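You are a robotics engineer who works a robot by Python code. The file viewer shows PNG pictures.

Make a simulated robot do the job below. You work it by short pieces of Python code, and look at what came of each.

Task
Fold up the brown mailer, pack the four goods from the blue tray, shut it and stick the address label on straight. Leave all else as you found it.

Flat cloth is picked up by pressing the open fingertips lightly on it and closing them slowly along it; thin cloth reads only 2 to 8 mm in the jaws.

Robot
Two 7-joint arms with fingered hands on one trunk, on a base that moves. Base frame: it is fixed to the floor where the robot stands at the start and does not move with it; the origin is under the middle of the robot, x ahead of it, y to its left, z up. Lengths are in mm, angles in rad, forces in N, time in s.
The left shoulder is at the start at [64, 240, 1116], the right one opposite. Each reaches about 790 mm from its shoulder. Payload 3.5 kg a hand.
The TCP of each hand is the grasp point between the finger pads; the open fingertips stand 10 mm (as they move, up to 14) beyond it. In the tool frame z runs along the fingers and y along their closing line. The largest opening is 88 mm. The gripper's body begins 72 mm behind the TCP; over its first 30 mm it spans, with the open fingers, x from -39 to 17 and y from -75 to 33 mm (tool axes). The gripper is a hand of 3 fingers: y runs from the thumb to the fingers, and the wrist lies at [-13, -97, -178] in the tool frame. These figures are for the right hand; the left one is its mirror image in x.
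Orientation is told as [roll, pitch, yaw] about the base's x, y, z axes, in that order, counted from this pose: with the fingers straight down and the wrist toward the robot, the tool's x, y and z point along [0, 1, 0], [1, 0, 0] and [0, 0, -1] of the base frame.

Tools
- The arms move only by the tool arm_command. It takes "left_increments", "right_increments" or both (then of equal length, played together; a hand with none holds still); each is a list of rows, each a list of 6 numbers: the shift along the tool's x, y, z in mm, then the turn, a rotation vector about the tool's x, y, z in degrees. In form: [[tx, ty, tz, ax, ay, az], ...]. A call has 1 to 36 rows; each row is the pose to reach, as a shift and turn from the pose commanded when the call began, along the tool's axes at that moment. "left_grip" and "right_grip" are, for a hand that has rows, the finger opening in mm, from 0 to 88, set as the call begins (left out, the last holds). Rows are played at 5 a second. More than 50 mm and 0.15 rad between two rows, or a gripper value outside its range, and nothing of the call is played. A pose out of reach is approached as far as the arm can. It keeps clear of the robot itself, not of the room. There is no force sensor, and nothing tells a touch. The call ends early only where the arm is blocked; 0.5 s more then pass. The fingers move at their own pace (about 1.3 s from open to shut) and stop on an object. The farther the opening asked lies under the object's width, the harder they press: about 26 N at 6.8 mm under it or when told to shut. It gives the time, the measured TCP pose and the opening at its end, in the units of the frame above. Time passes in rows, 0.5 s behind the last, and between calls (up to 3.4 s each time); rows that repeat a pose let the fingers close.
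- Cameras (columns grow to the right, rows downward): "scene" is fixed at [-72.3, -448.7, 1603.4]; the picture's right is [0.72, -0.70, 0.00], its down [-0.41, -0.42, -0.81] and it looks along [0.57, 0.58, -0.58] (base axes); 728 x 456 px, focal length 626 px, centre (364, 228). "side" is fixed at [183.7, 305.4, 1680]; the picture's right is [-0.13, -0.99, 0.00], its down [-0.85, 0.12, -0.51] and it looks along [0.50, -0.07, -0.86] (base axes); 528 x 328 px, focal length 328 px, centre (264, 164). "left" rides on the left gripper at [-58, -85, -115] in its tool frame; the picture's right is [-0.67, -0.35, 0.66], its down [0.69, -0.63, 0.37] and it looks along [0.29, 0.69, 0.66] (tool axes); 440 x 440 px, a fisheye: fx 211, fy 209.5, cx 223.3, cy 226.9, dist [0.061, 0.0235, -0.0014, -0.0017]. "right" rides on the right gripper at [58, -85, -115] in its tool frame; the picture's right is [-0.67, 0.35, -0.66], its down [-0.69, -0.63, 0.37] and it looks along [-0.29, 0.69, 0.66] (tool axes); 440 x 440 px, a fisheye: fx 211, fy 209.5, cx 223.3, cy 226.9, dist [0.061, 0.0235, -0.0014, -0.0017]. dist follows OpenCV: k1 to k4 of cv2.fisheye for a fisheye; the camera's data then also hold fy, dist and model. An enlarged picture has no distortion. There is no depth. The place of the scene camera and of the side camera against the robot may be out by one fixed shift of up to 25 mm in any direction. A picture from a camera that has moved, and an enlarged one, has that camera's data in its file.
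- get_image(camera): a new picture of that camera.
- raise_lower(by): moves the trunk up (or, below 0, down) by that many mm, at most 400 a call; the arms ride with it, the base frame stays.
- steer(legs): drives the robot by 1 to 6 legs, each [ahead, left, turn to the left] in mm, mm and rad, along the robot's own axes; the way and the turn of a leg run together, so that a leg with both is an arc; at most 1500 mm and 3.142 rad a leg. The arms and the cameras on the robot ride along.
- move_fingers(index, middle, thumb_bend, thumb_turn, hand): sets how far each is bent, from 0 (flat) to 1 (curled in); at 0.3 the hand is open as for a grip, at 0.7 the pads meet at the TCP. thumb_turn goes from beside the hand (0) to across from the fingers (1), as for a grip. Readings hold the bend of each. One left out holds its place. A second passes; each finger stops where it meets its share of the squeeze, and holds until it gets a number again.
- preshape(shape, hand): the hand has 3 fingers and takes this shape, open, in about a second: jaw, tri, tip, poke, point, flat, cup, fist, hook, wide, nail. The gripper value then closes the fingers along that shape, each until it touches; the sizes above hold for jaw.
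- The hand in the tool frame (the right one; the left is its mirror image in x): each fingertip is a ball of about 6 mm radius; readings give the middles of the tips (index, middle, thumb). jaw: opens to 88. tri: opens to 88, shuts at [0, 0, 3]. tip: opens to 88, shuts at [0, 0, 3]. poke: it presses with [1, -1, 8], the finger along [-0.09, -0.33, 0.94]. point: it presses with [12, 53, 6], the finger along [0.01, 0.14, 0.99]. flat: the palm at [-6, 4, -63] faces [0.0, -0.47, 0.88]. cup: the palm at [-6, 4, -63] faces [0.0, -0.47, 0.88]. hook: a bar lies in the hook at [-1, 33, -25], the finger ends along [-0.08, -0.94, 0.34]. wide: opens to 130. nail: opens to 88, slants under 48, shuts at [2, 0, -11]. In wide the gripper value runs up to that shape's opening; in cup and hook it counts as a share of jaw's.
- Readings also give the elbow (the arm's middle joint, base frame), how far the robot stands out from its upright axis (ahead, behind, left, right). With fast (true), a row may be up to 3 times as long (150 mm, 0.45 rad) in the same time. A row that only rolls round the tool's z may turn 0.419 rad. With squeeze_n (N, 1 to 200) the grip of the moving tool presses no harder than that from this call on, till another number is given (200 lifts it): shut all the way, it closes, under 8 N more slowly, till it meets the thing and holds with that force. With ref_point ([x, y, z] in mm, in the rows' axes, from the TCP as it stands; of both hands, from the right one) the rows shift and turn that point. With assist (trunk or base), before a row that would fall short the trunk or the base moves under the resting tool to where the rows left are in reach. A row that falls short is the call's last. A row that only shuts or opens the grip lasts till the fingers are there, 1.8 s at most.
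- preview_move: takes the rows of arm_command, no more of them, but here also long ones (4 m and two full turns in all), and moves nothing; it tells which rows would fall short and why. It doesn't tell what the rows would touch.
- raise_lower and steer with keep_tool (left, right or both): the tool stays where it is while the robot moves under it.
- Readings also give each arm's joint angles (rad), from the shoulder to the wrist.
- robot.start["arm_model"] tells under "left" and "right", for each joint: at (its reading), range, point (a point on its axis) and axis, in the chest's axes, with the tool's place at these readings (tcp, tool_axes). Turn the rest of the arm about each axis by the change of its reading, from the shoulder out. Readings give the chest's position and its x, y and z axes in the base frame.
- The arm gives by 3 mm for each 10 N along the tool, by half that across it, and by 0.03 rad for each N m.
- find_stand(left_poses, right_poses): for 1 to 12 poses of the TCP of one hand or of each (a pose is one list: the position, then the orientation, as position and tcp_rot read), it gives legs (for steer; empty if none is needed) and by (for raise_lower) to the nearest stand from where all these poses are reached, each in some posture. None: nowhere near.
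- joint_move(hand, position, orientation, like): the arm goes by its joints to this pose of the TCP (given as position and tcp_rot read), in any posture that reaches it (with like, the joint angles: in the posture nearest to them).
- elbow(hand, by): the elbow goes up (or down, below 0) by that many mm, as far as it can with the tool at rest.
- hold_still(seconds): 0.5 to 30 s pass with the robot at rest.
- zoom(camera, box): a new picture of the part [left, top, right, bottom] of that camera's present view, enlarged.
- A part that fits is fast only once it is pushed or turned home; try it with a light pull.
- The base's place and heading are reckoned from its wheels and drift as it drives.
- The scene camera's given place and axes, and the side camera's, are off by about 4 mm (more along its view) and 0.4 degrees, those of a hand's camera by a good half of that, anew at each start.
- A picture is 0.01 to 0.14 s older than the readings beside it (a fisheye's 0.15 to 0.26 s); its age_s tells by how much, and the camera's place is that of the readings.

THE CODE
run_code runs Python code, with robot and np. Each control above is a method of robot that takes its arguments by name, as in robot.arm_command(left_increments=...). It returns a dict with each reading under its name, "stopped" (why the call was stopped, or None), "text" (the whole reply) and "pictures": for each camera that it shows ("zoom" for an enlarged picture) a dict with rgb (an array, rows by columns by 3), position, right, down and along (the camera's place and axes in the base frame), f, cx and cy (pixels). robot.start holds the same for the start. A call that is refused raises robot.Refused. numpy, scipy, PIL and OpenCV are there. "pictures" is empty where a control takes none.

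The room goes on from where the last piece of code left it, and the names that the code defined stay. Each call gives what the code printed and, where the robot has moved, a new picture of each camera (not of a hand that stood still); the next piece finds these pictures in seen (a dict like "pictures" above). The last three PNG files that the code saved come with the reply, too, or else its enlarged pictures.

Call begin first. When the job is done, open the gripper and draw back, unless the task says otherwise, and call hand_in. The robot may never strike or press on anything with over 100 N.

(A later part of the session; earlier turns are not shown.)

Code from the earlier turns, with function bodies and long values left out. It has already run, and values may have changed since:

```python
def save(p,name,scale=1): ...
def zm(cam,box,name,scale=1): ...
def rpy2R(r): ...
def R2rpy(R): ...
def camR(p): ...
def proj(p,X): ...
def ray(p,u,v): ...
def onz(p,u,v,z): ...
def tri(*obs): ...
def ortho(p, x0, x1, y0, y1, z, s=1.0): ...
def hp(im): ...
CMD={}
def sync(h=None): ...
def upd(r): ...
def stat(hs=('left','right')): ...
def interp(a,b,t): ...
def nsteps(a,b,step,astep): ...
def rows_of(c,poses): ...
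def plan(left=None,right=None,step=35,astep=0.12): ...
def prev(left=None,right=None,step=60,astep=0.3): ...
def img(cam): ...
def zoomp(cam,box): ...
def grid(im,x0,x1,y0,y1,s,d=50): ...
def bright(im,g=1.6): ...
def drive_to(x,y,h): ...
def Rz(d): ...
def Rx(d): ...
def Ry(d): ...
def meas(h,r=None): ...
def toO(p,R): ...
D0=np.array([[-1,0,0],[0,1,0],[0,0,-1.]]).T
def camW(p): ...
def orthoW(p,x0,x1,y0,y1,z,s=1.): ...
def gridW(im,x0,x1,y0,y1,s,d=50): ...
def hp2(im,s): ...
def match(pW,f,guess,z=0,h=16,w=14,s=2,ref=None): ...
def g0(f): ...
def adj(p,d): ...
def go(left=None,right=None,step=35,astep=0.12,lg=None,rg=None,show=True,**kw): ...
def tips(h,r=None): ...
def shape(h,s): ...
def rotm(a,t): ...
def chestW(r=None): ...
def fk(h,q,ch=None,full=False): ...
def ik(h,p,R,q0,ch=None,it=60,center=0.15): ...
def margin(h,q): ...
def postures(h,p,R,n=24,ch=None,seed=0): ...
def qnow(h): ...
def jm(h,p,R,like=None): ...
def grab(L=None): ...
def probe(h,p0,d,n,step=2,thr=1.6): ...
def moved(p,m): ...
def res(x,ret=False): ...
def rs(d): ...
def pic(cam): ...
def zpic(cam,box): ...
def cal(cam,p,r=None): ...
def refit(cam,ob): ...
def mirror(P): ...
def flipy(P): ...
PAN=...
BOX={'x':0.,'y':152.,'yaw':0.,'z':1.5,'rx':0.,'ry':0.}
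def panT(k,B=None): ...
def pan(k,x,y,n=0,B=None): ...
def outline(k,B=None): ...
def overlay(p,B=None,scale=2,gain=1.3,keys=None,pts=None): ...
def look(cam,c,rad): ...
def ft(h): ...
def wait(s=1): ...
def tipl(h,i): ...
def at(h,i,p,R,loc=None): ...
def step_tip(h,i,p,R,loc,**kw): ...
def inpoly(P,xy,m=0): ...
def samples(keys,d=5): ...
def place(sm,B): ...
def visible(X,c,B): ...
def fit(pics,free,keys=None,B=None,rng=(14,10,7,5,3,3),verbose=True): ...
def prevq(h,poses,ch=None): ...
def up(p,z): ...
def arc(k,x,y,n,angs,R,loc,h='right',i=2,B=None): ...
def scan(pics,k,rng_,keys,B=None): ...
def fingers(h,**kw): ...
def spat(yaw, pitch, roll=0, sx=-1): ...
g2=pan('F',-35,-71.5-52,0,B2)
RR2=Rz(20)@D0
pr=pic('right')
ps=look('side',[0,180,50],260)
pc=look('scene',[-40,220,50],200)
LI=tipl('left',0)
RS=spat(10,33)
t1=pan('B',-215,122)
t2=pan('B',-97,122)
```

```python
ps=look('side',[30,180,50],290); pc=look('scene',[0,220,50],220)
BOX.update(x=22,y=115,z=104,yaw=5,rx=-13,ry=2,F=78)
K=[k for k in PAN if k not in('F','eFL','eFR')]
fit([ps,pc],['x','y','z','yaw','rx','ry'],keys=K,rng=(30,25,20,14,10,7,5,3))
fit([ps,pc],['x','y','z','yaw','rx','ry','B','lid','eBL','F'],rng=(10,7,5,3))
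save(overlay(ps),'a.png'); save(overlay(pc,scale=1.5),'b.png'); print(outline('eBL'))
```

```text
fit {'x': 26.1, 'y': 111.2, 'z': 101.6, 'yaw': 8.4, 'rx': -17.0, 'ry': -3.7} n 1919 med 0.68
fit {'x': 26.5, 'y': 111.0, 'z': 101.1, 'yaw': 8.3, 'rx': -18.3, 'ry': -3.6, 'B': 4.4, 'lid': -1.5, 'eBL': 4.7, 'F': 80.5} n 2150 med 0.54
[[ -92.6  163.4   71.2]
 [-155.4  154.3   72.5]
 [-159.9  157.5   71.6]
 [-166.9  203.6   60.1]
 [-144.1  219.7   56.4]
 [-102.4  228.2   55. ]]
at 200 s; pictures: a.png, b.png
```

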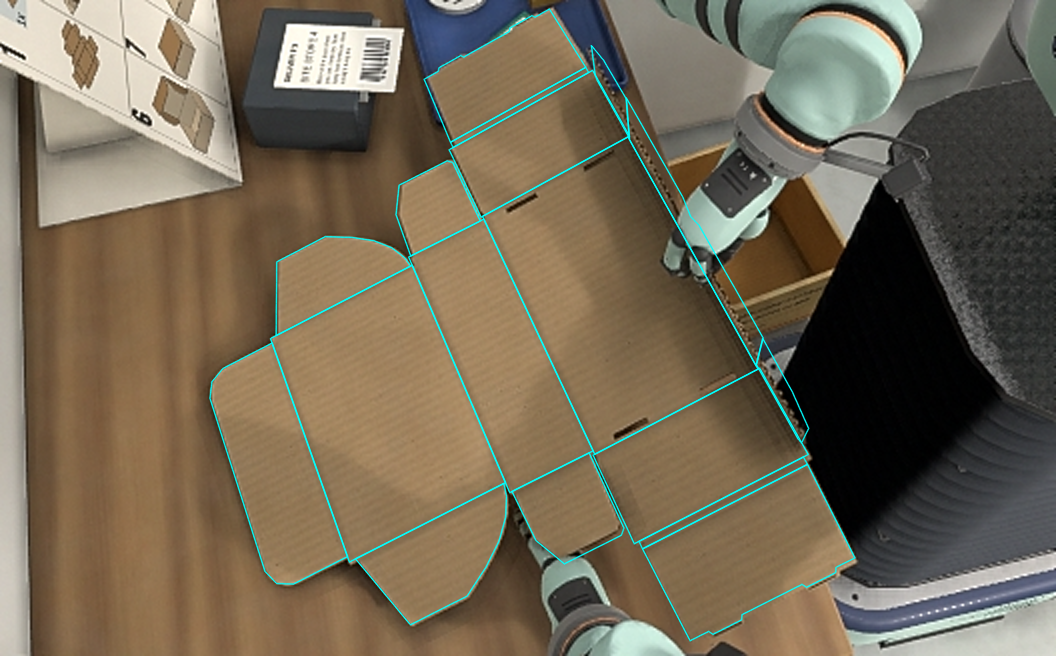

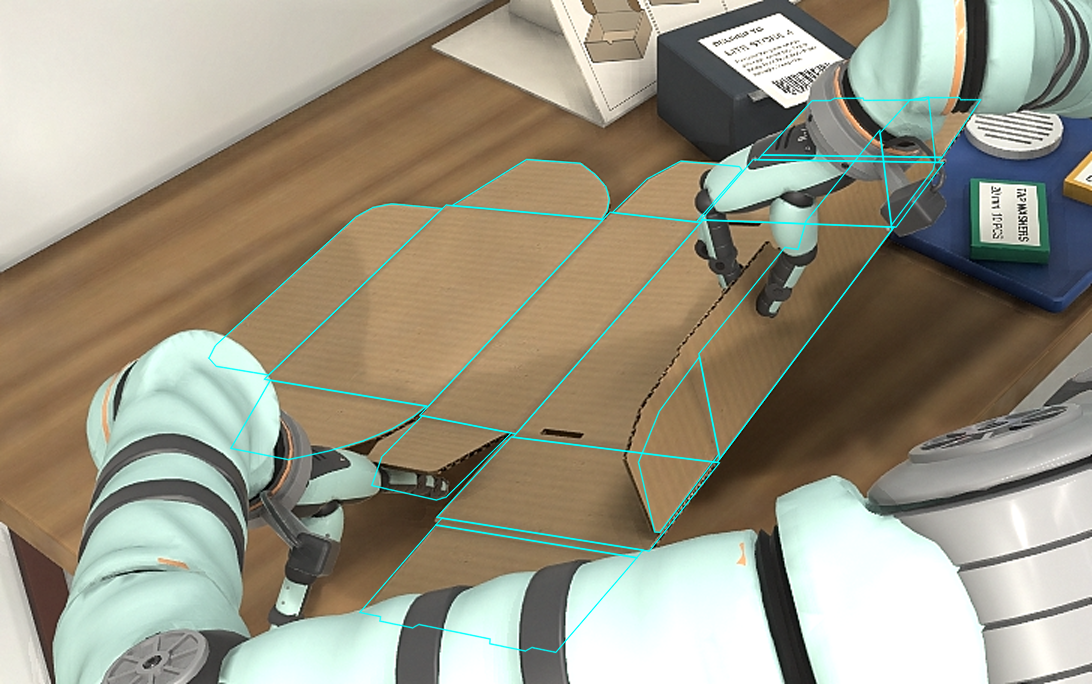

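```python
go(left=at('left',0,[-290,165,22],RS,LI),step=20,show=False)
g3=g2+[-75,8,120]; RR3=Rz(26)@D0
go(right=(g3,RR3),step=10); wait(0.5)
BOX.update(x=-58,y=126,z=98,yaw=8,rx=-17,ry=0,eBL=0,B=2,F=85)
ps=look('side',[-50,180,50],270); pc=look('scene',[-60,220,50],220)
best=None
for yw in (2,8,14,20):
    B=dict(BOX,yaw=yw,x=-45-1.3*yw); fit([ps,pc],['x','y','z','yaw','rx','ry'],keys=K,B=B,rng=(25,20,14,10,7,5,3))
BOX.update(B)
save(overlay(ps),'a.png'); save(overlay(pc,scale=1.5),'b.png')
```

```text
right p [-83.7  67.3 173.1] err [ 0.  -0.2 -0.1] rot err [-0.3 -0.2  0.1] grip 0.0 q [1.18, 0.26, -0.87, 2.06, 1.41, -2.33, 1.86] elb [767.2, 98.9, 976.7]
t 204.5 base [580.2, -271.5, 1.689] chest [571.8, -245.0, 1119.7]
fit {'x': -61.9, 'y': 127.9, 'z': 88.6, 'yaw': -1.5, 'rx': -13.5, 'ry': -3.2} n 708 med 0.69
fit {'x': -67.8, 'y': 132.3, 'z': 93.2, 'yaw': 19.7, 'rx': -15.5, 'ry': -0.2} n 1528 med 0.72
fit {'x': -72.4, 'y': 133.3, 'z': 97.7, 'yaw': 22.8, 'rx': -16.6, 'ry': 0.8} n 2024 med 0.55
fit {'x': -72.4, 'y': 133.3, 'z': 97.6, 'yaw': 22.9, 'rx': -16.6, 'ry': 0.8} n 2021 med 0.54
at 205 s; pictures: scene, right, left, side, a.png, b.png
```

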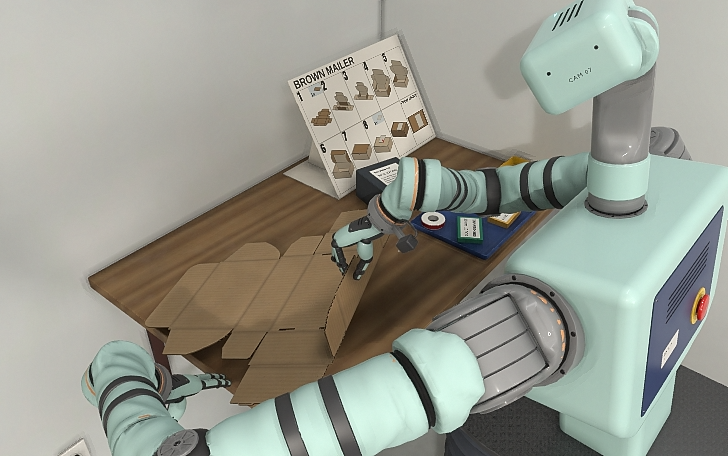

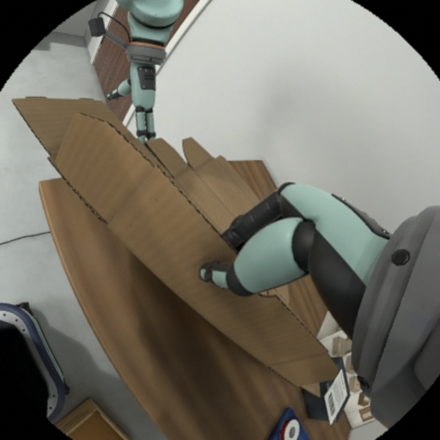

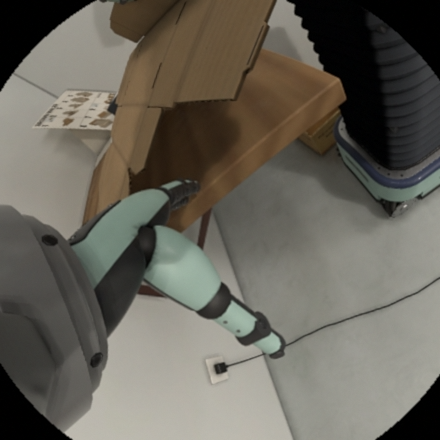

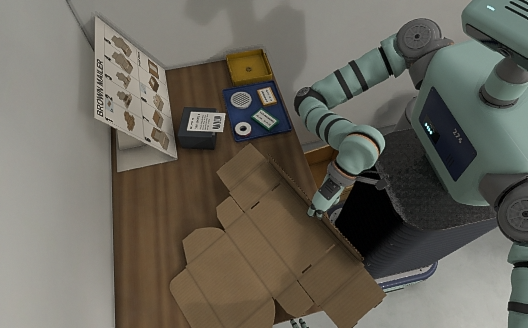

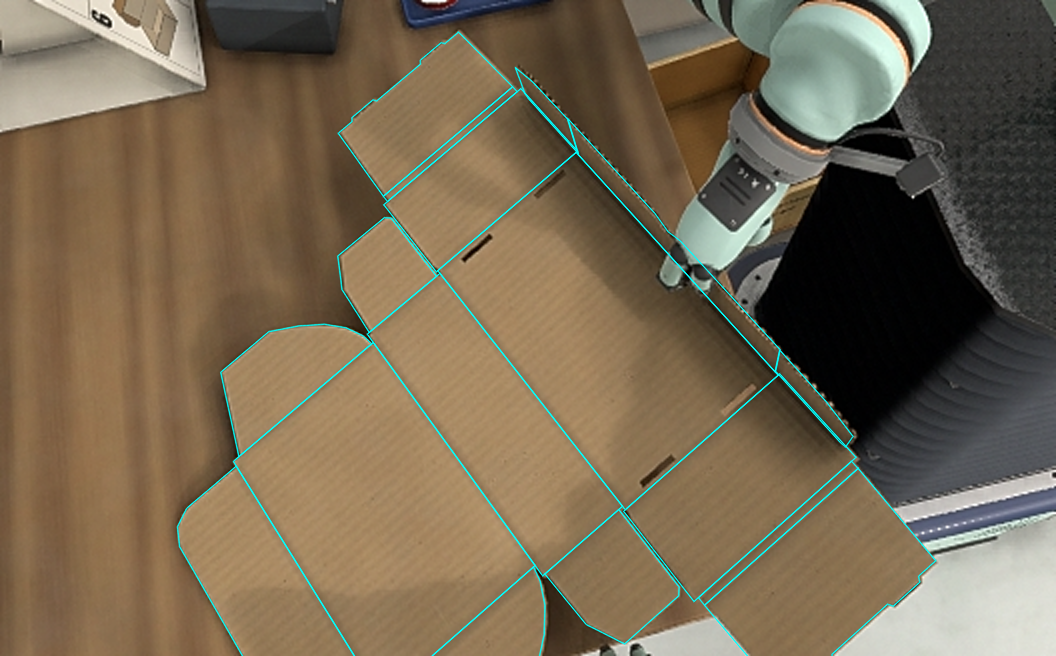

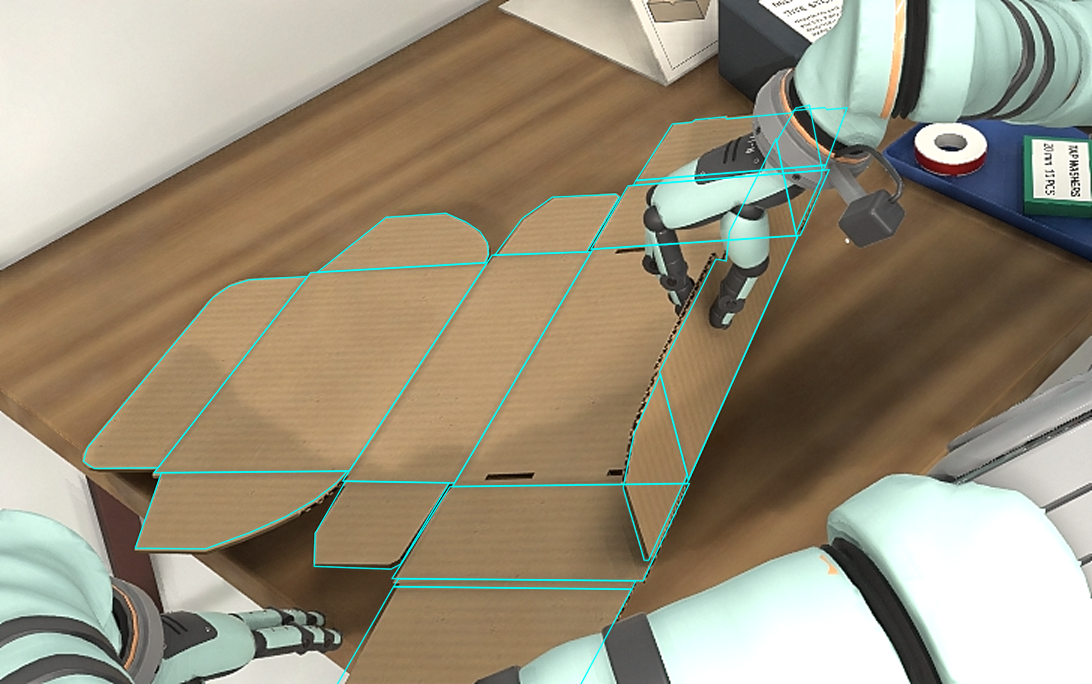

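```python
RS=spat(15,11)
t2=pan('B',-88,116); t1=pan('B',-200,126); print(t1,t2)
W=[at('left',0,up(t1,20),RS,LI),at('left',0,up(t2,16),RS,LI)]
print(prevq('left',W))
go(left=W[0],step=20); go(left=W[1],step=15); print(tips('left'))
go(right=(g3+[-4,8,-119],RR3),step=10); wait(0.5)
BOX.update(x=-74,y=141,z=8,yaw=23,rx=4,ry=2,F=90,B=0,lid=-5)
ps=look('side',[-50,180,0],270); pc=look('scene',[-90,220,20],220)
fit([ps,pc],['x','y','z','yaw','rx','ry','B','lid'],keys=K,rng=(20,14,10,7,5,3))
save(overlay(ps),'a.png'); save(overlay(pc,scale=1.5),'b.png')
```

```text
[-304.   168.1   66. ] [-196.9  202.3   67.1]
[(np.float64(0.36), np.float64(0.0)), (np.float64(0.68), np.float64(0.0))]
left p [-374.3  159.3  -24.2] err [0.9 0.7 0.1] rot err [ 0.  -0.1  0.5] grip 129.4 q [0.56, 1.11, -0.63, 1.16, 2.65, -1.29, -1.33] elb [71.5, -138.6, 989.5]
t 206.3 base [580.2, -271.5, 1.689] chest [571.8, -245.4, 1120.1]
left p [-266.9  194.8  -28.3] err [1.2 2.  0. ] rot err [ 0.2 -0.2 -0.1] grip 129.4 q [0.67, 0.93, -0.66, 1.24, 2.38, -1.13, -1.15] elb [106.9, -99.7, 959.7]
t 208.2 base [580.2, -271.5, 1.689] chest [573.9, -245.2, 1119.8]
[[-195.4  203.5   14.8]
 [-191.8  223.8   13.7]
 [-325.5  178.1  -43.1]]
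right p [-89.2  74.1  55.4] err [-1.5 -1.3  1.2] rot err [-0.2 -0.1  0.1] grip 0.0 q [0.98, 0.28, -1.05, 1.92, 0.93, -1.88, 1.57] elb [796.4, 62.3, 916.3]
t 211.1 base [580.2, -271.5, 1.689] chest [573.8, -245.6, 1119.8]
fit {'x': -85.9, 'y': 155.8, 'z': 19.6, 'yaw': 25.2, 'rx': 11.0, 'ry': 0.6, 'B': 4.1, 'lid': -29.1} n 1741 med 0.52
at 212 s; pictures: scene, right, left, side, a.png, b.png
```

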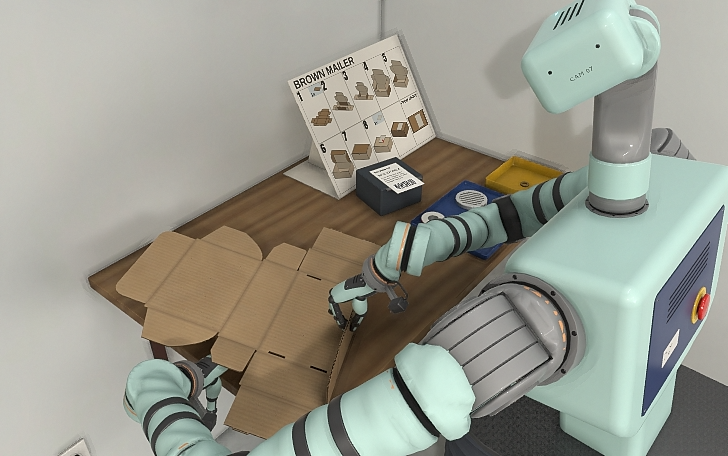

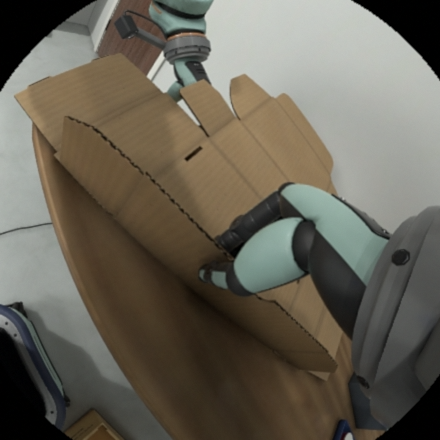

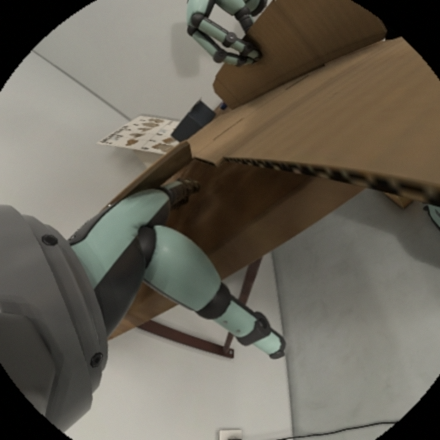

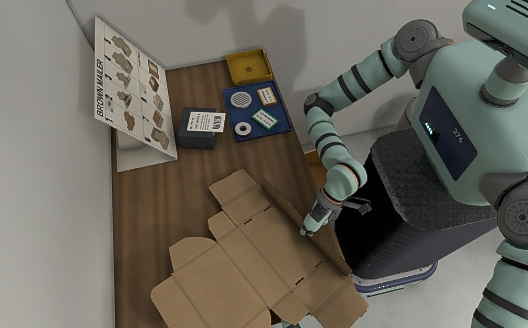

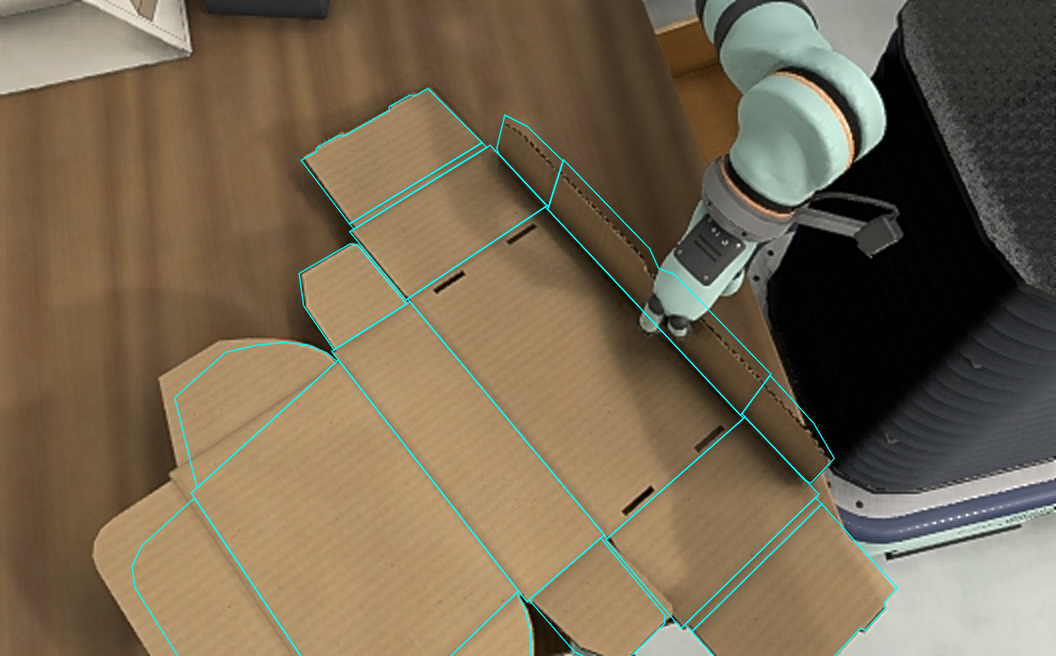

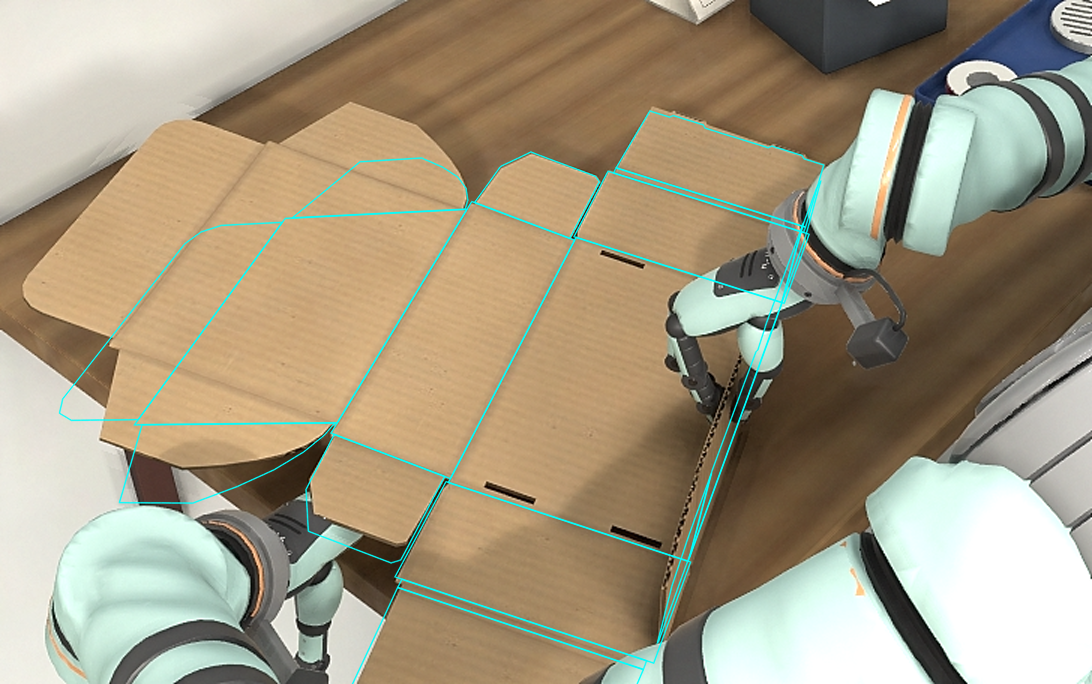

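```python
RS=spat(18,11)
go(left=at('left',0,[-216,227,16],RS,LI),step=10); print(tips('left'))
go(right=(CMD['right'][0]+[0,0,-2],None),rg=45,squeeze_n=200); wait(1)
go(right=(CMD['right'][0]+[0,0,65],None),step=15)
BOX.update(lid=-3,F=91,rx=9,z=14)
ps=look('side',[-70,180,0],250); pc=look('scene',[-110,220,20],220); pr=pic('right')
fit([ps,pc,pr],['x','y','z','yaw','rx','ry','B','lid'],keys=K,rng=(20,14,10,7,5,3))
save(overlay(ps),'a.png'); save(overlay(pc,scale=1.5),'b.png')
```

```text
left p [-285.5  215.2  -28.4] err [ 1.1  1.4 -0.1] rot err [0.  0.1 0.1] grip 129.5 q [0.71, 0.91, -0.64, 1.12, 2.39, -1.16, -1.16] elb [108.3, -87.2, 964.0]
t 212.6 base [580.2, -271.5, 1.689] chest [573.8, -245.3, 1119.8]
[[-214.5  228.1   14.4]
 [-212.   248.6   13.2]
 [-343.1  195.1  -42.9]]
right p [-89.6  74.8  54.5] err [-1.9 -0.7  2.3] rot err [-0.3  0.   0.1] grip 0.0 q [0.97, 0.28, -1.05, 1.92, 0.93, -1.87, 1.56] elb [796.4, 62.3, 916.3]
t 213.2 base [580.2, -271.5, 1.689] chest [573.8, -245.3, 1119.8]
right p [-87.4  74.6 118.1] err [ 0.3 -0.8  0.9] rot err [-0.3  0.   0.1] grip 44.4 q [1.06, 0.26, -0.93, 2.0, 1.15, -2.12, 1.67] elb [782.3, 76.1, 940.4]
t 215.7 base [580.2, -271.5, 1.689] chest [573.6, -245.3, 1119.8]
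fit {'x': -84.4, 'y': 154.8, 'z': 26.2, 'yaw': 26.4, 'rx': 0.5, 'ry': 7.5, 'B': -1.0, 'lid': 11.2} n 2463 med 0.68
at 216 s; pictures: scene, right, left, side, a.png, b.png
```

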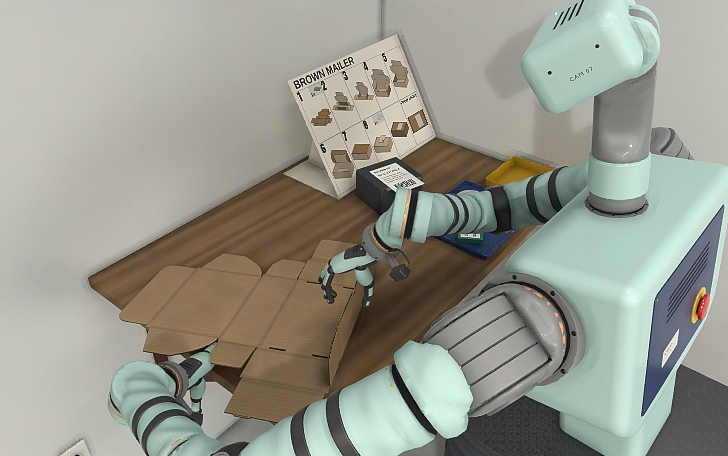

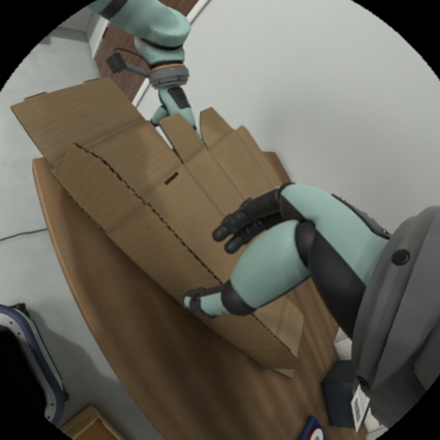

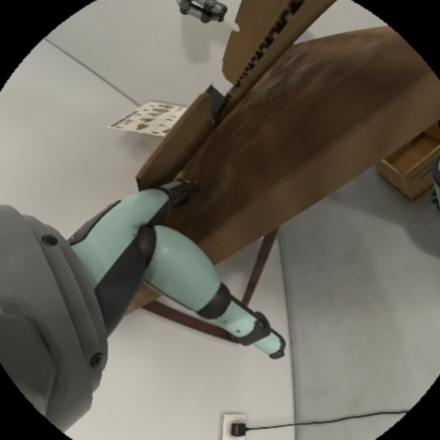

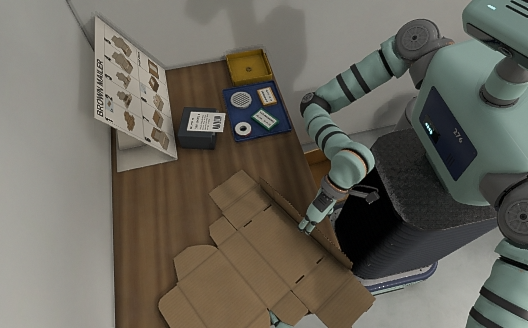

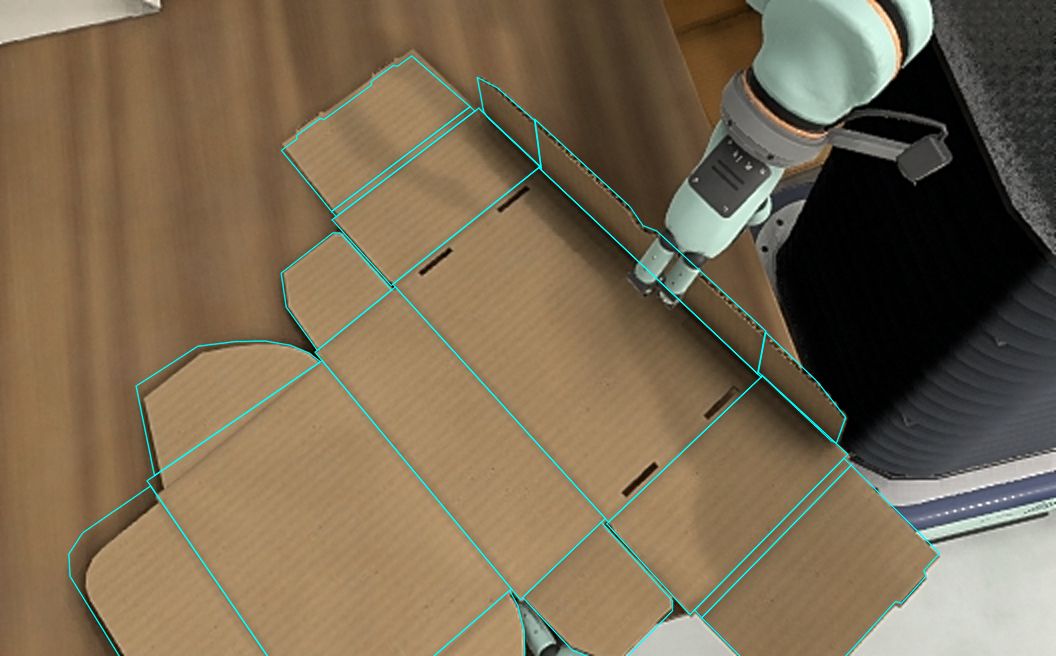

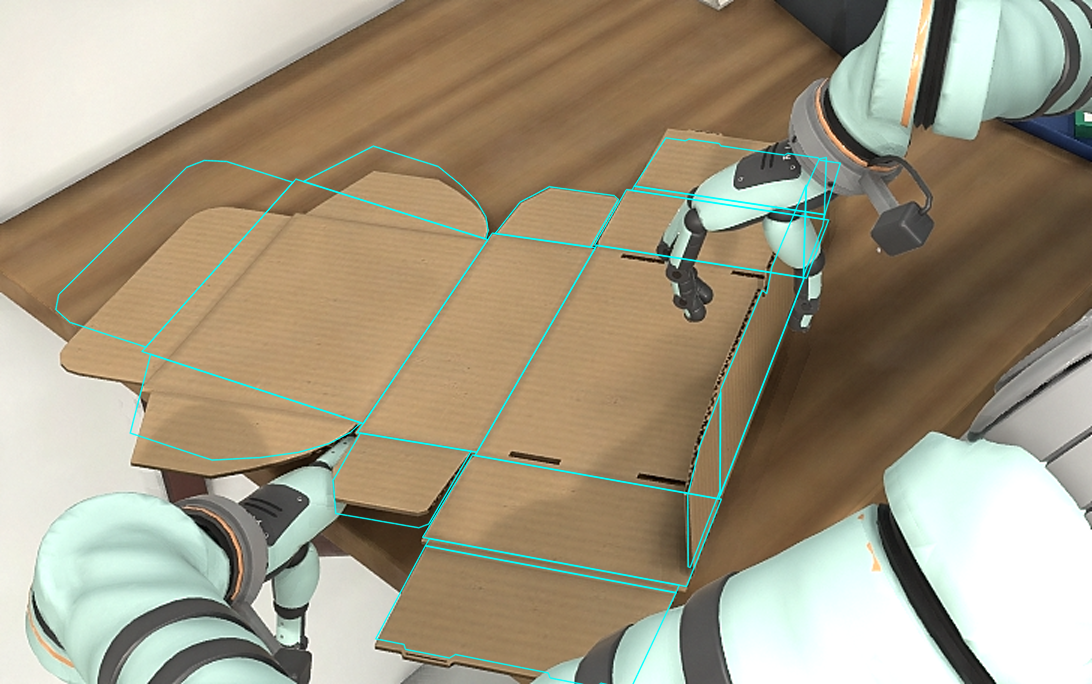

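```python
BF=dict(BOX,z=1.5,rx=0,ry=0,B=0,lid=0,x=-83,y=155)
yw=BF['yaw']
RH=Rz(yw)@Rx(25)@Rz(85)@D0
print(RH@np.array([-13,-97,-178]),RH@np.array([58,-85,-115]))
hp_=pan('base',-35,2,0,BF)
W=[(up(hp_,125)+[0,-15,0],Rz(yw+40)@D0),(up(hp_,110),RH),(up(hp_,50),RH),(up(hp_,8),RH)]
print(prevq('right',W)); prev(right=W)
```

```text
[119.2 -20.2 163.2] [119.2 -61.   76.7]
[(np.float64(0.74), np.float64(0.0)), (np.float64(0.77), np.float64(0.0)), (np.float64(0.72), np.float64(0.0)), (np.float64(0.69), np.float64(0.0))]
every row is in reach
right fingertips at the last pose, as now bent (base frame): [[391.0, 177.0, 764.0], [385.0, 189.0, 770.0], [439.0, 210.0, 765.0]]
at 216 s; pictures: scene, side
```

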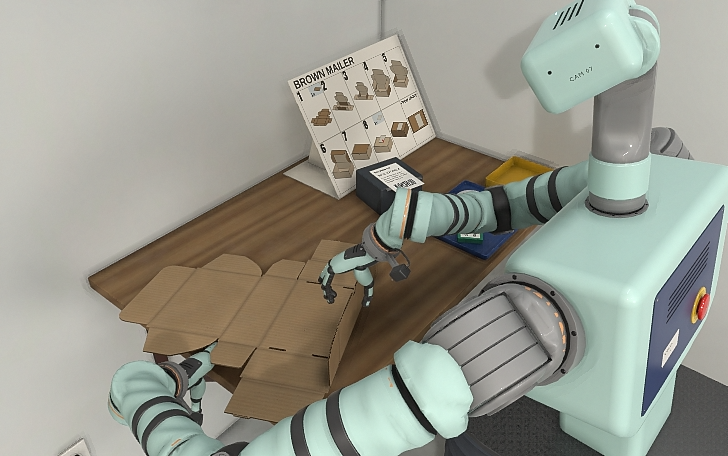

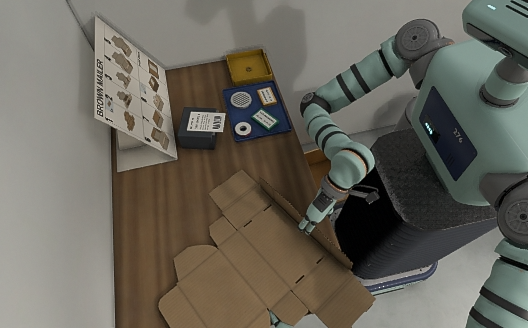

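```python
go(right=[(CMD['right'][0]+[0,0,20],None),(up(hp_,135),Rz(yw+40)@D0),(up(hp_,120),RH),(up(hp_,55),RH)],rg=60)
go(right=(up(hp_,16),RH),step=8); print(tips('right'))
go(right=(up(hp_,7),RH),step=4); print(tips('right'),tips('left'))
BOX.update(BF); BOX.update(B=25,lid=-4,eBL=15)
ps=look('side',[-70,180,0],250); pc=look('scene',[-110,220,20],220); pr=pic('right')
scan([ps,pc,pr],'B',np.arange(10,45,1.),['B','lid','tuck','fR','fL','eBR'])
fit([ps,pc,pr],['x','y','yaw','B','lid','eBL'],rng=(14,10,7,5,3))
save(overlay(ps),'a.png'); save(overlay(pc,scale=1.5),'b.png')
```

```text
right p [-114.   140.    56.1] err [ 1.2 -1.2  1.1] rot err [-0.1  0.3  0.1] grip 61.8 q [0.97, 0.25, -0.77, 1.53, 1.47, -1.33, -0.73] elb [789.2, 65.6, 922.5]
t 219.5 base [580.2, -271.5, 1.689] chest [572.8, -244.2, 1120.8]
right p [-116.   137.8   21.9] err [-0.8 -3.4  5.9] rot err [-0.2  0.3  0.2] grip 61.1 q [0.92, 0.22, -0.78, 1.46, 1.43, -1.26, -0.83] elb [788.6, 52.1, 908.9]
t 221.0 base [580.2, -271.5, 1.689] chest [574.1, -244.9, 1120.3]
[[-148.4  122.6   18.3]
 [-153.2  134.    24.1]
 [ -82.4  155.5   19.5]]
right p [-116.6  140.3   15.5] err [-1.3 -0.9  8.5] rot err [ 0.3 -0.  -0.1] grip 59.8 q [0.92, 0.22, -0.79, 1.44, 1.41, -1.25, -0.84] elb [789.3, 51.3, 909.7]
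t 222.2 base [580.1, -271.5, 1.689] chest [573.6, -245.4, 1120.3]
[[-148.6  124.1   12.6]
 [-153.7  136.7   17.5]
 [ -82.8  157.8   13.4]] [[-215.5  225.5   11.3]
 [-213.8  247.    12.1]
 [-344.4  193.8  -43.3]]
B [(34.0, 101.3), (35.0, 94.3), (33.0, 88.0), (36.0, 83.6)] median 63.1
fit {'x': -85.0, 'y': 157.1, 'yaw': 25.6, 'B': 32.4, 'lid': -1.6, 'eBL': 18.2} n 2713 med 0.68
at 223 s; pictures: scene, right, left, side, a.png, b.png
```

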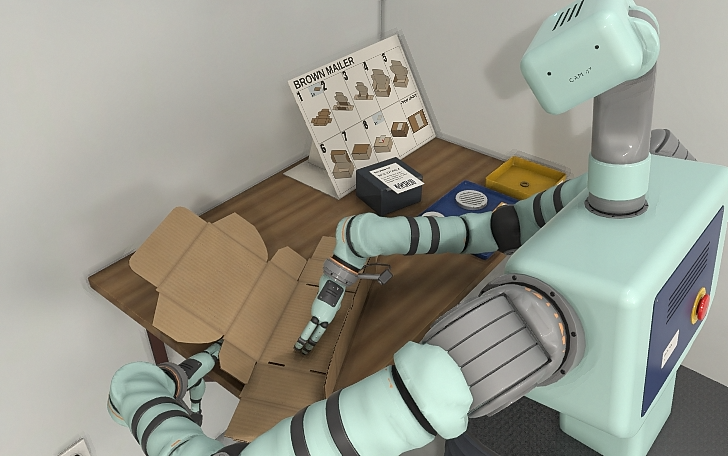

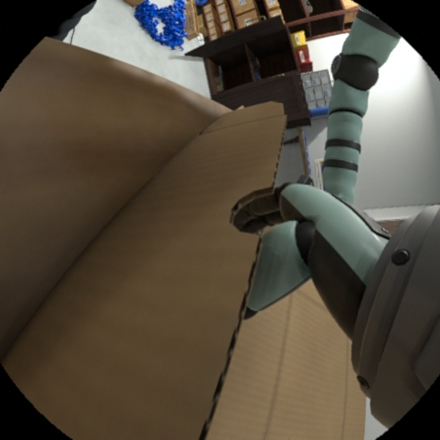

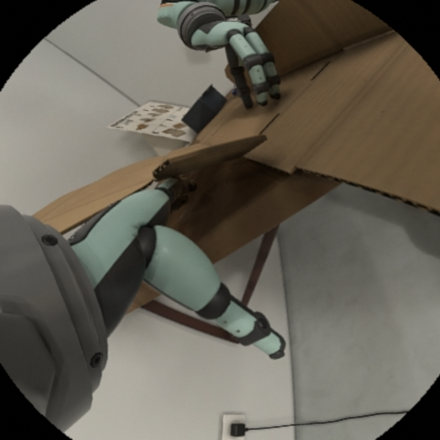

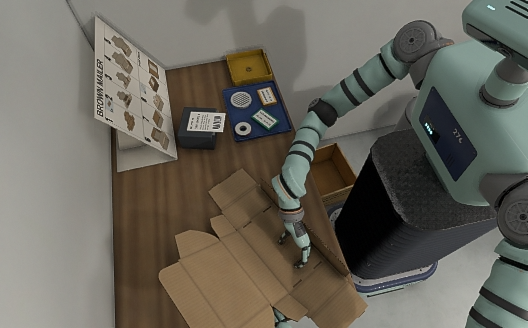

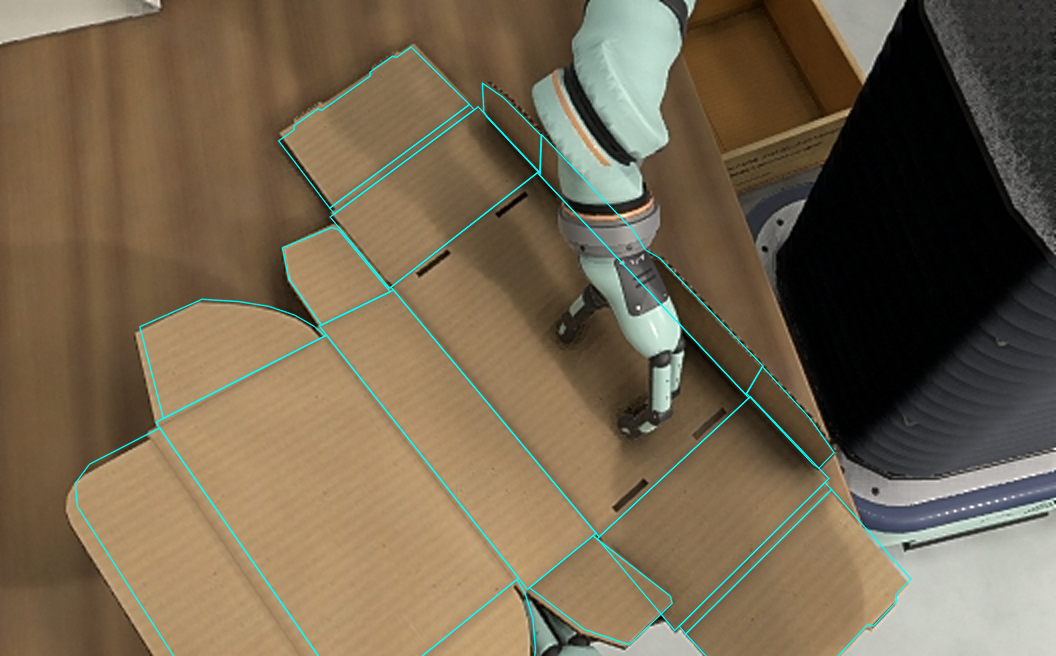

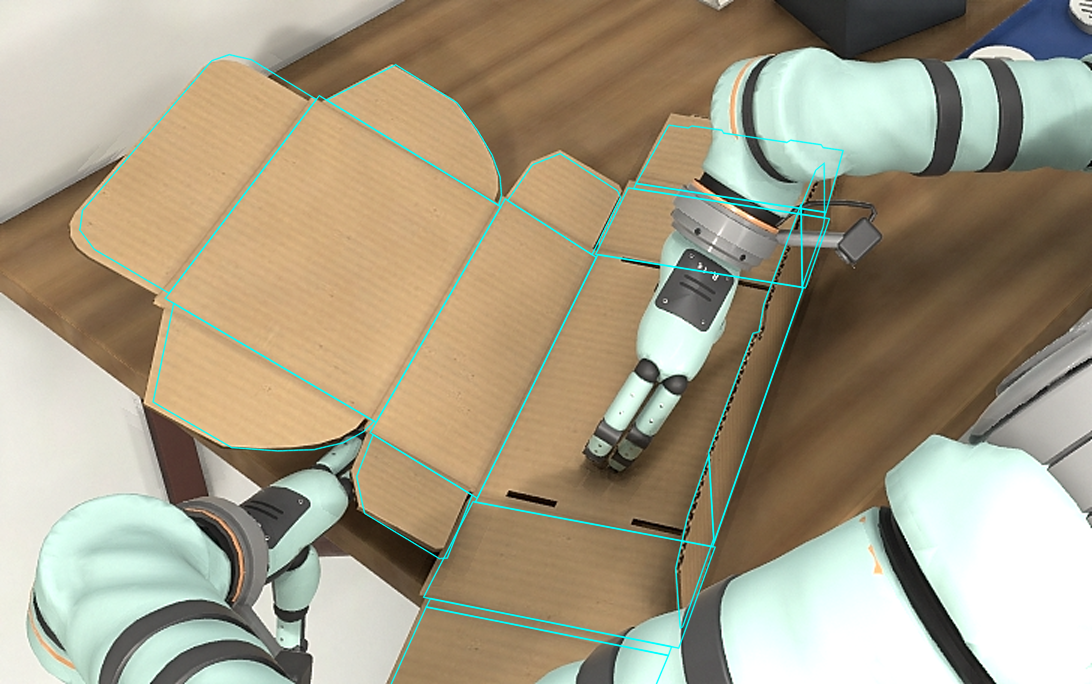

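```python
RF=lambda a:spat(18,np.interp(a,[32,80,134],[11,20,26]))
A=arc('B',-88,131.5,-8,range(32,93,5),RF,LI,'left',0)
go(left=A,step=10); print(tips('left'),tips('right'))
BOX.update(B=86,eBL=5,lid=0)
ps=look('side',[-100,180,80],250); pc=look('scene',[-110,220,100],220); pl=pic('left')
scan([ps,pc],'B',np.arange(70,105,1.),['B','lid','tuck','fR','fL','eBR'])
fit([ps,pc,pl],['x','y','yaw','B','lid','eBL'],rng=(14,10,7,5,3))
save(overlay(ps),'a.png'); save(overlay(pc,scale=1.5),'b.png')
```

```text
left p [-273.   176.7   30. ] err [ 1.9  3.2 -0.9] rot err [-0.1 -0.3  0.6] grip 135.2 q [0.75, 1.17, -0.78, 1.57, 2.18, -1.0, -0.75] elb [69.5, -107.2, 1023.1]
t 226.5 base [580.2, -271.5, 1.689] chest [574.0, -245.4, 1120.2]
[[-192.9  194.4   67. ]
 [-194.3  212.9   56.9]
 [-332.   155.6   26.4]] [[-147.2  124.3   10.2]
 [-152.3  134.7   15.2]
 [ -86.   155.4   10. ]]
B [(81.0, 149.8), (80.0, 136.1), (82.0, 134.2), (83.0, 130.0)] median 85.2
fit {'x': -83.1, 'y': 154.4, 'yaw': 25.8, 'B': 80.0, 'lid': 0.3, 'eBL': 13.0} n 2836 med 0.72
at 227 s; pictures: scene, right, left, side, a.png, b.png
```

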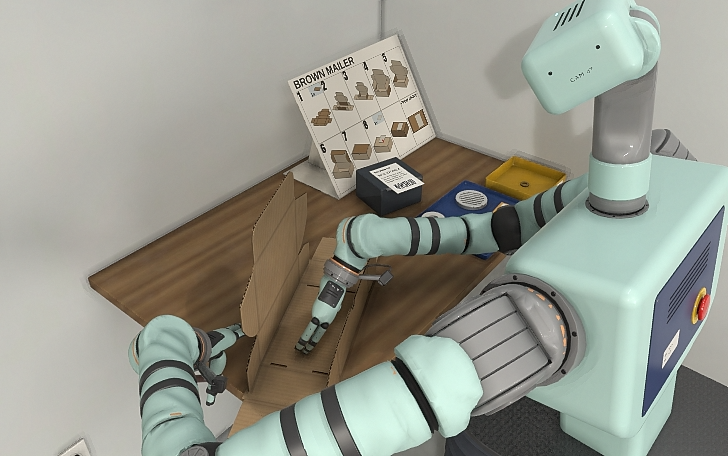

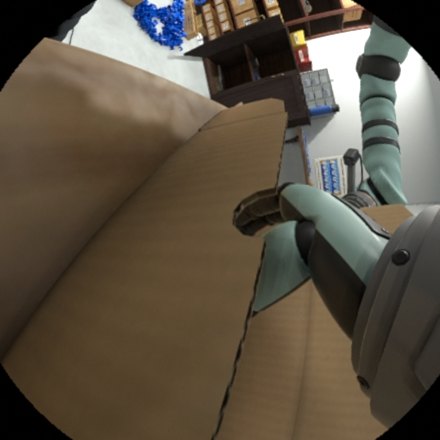

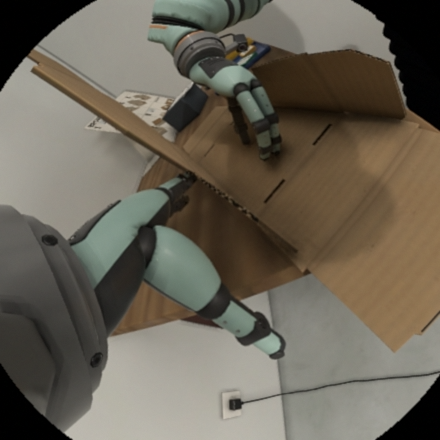

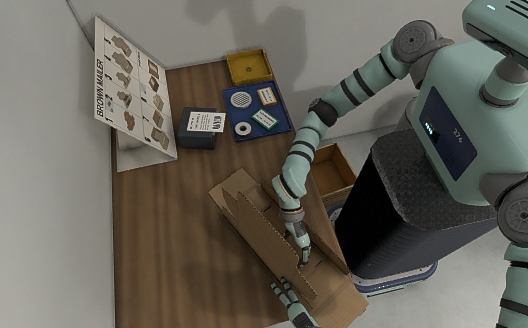

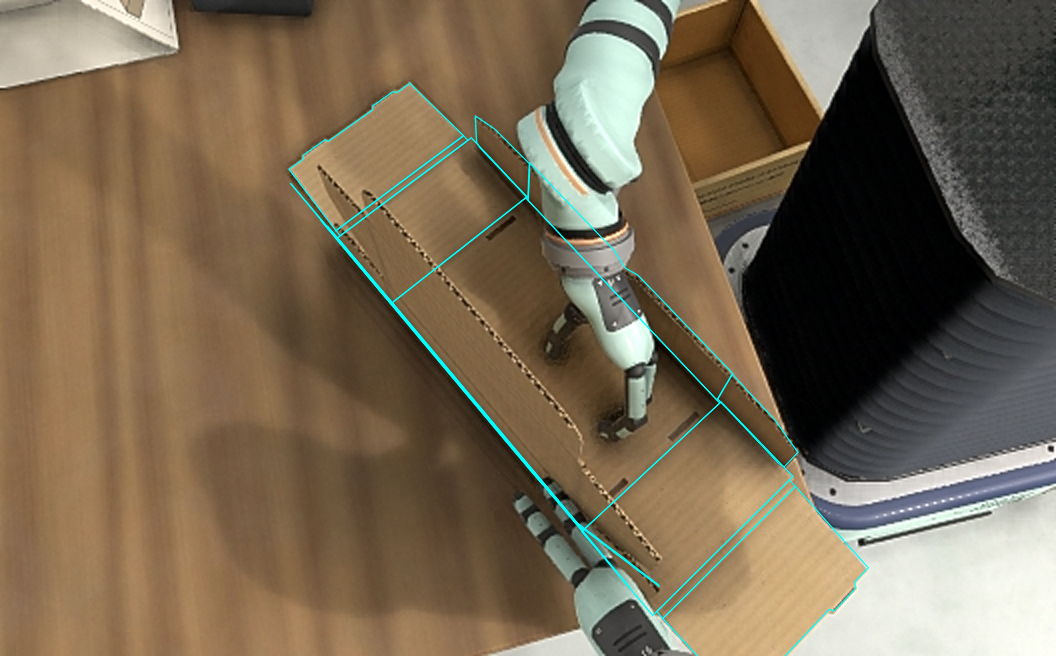

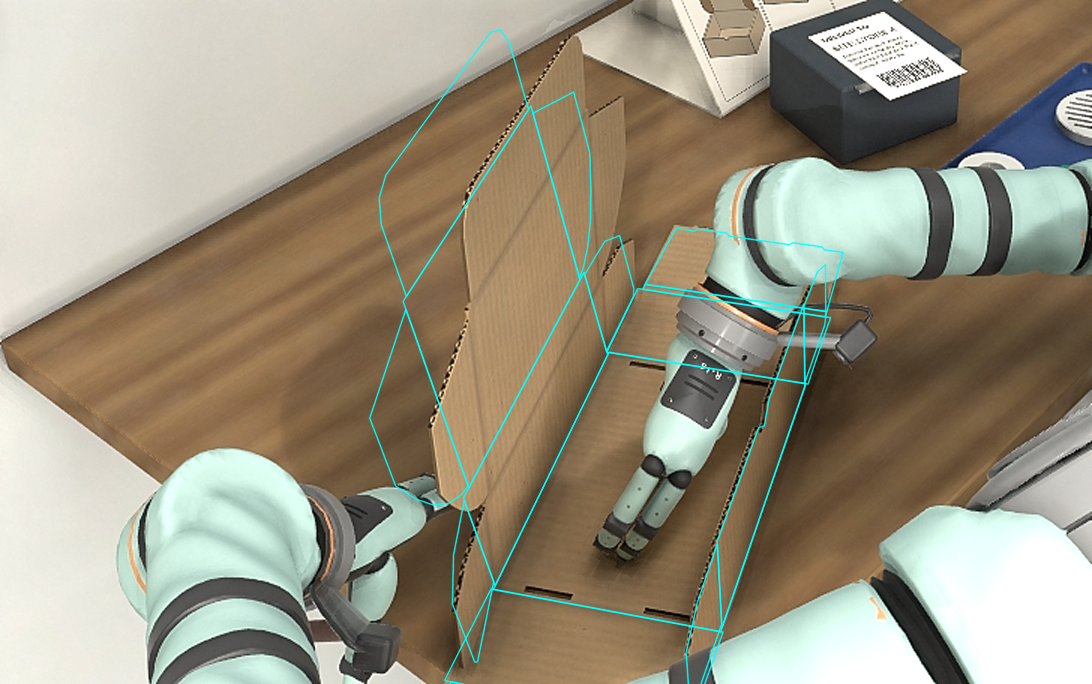

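```python
BOX.update(B=90,eBL=3,lid=0); fit([pc,pl],['B','lid','eBL'],rng=(8,5,3))
A=arc('B',-88,126.5,-8,range(95,121,5),RF,LI,'left',0)
go(left=A,step=10); print(tips('left'),tips('right'))
pc=look('scene',[-110,180,100],200); pl=pic('left'); BOX.update(B=116,lid=-2)
fit([pc,pl],['B','lid','eBL'],rng=(12,8,5,3))
save(overlay(pc,scale=1.5),'a.png'); save(overlay(pl),'b.png')
```

```text
fit {'B': 90.9, 'lid': -0.2, 'eBL': 6.1} n 2229 med 0.75
left p [-263.3  147.6   27.6] err [-0.2  1.3  1. ] rot err [ 0.1 -0.4  0.6] grip 135.7 q [0.74, 1.23, -0.82, 1.72, 2.05, -0.94, -0.62] elb [61.0, -116.5, 1033.3]
t 228.6 base [580.1, -271.5, 1.689] chest [573.1, -246.5, 1120.0]
[[-181.7  167.7   60.3]
 [-183.3  184.1   50.1]
 [-322.3  126.4   27.2]] [[-147.3  124.    10.5]
 [-154.4  135.    16.2]
 [ -86.2  155.3   10.3]]
fit {'B': 113.1, 'lid': -0.5, 'eBL': 3.0} n 2088 med 0.61
at 229 s; pictures: scene, left, side, a.png, b.png
```

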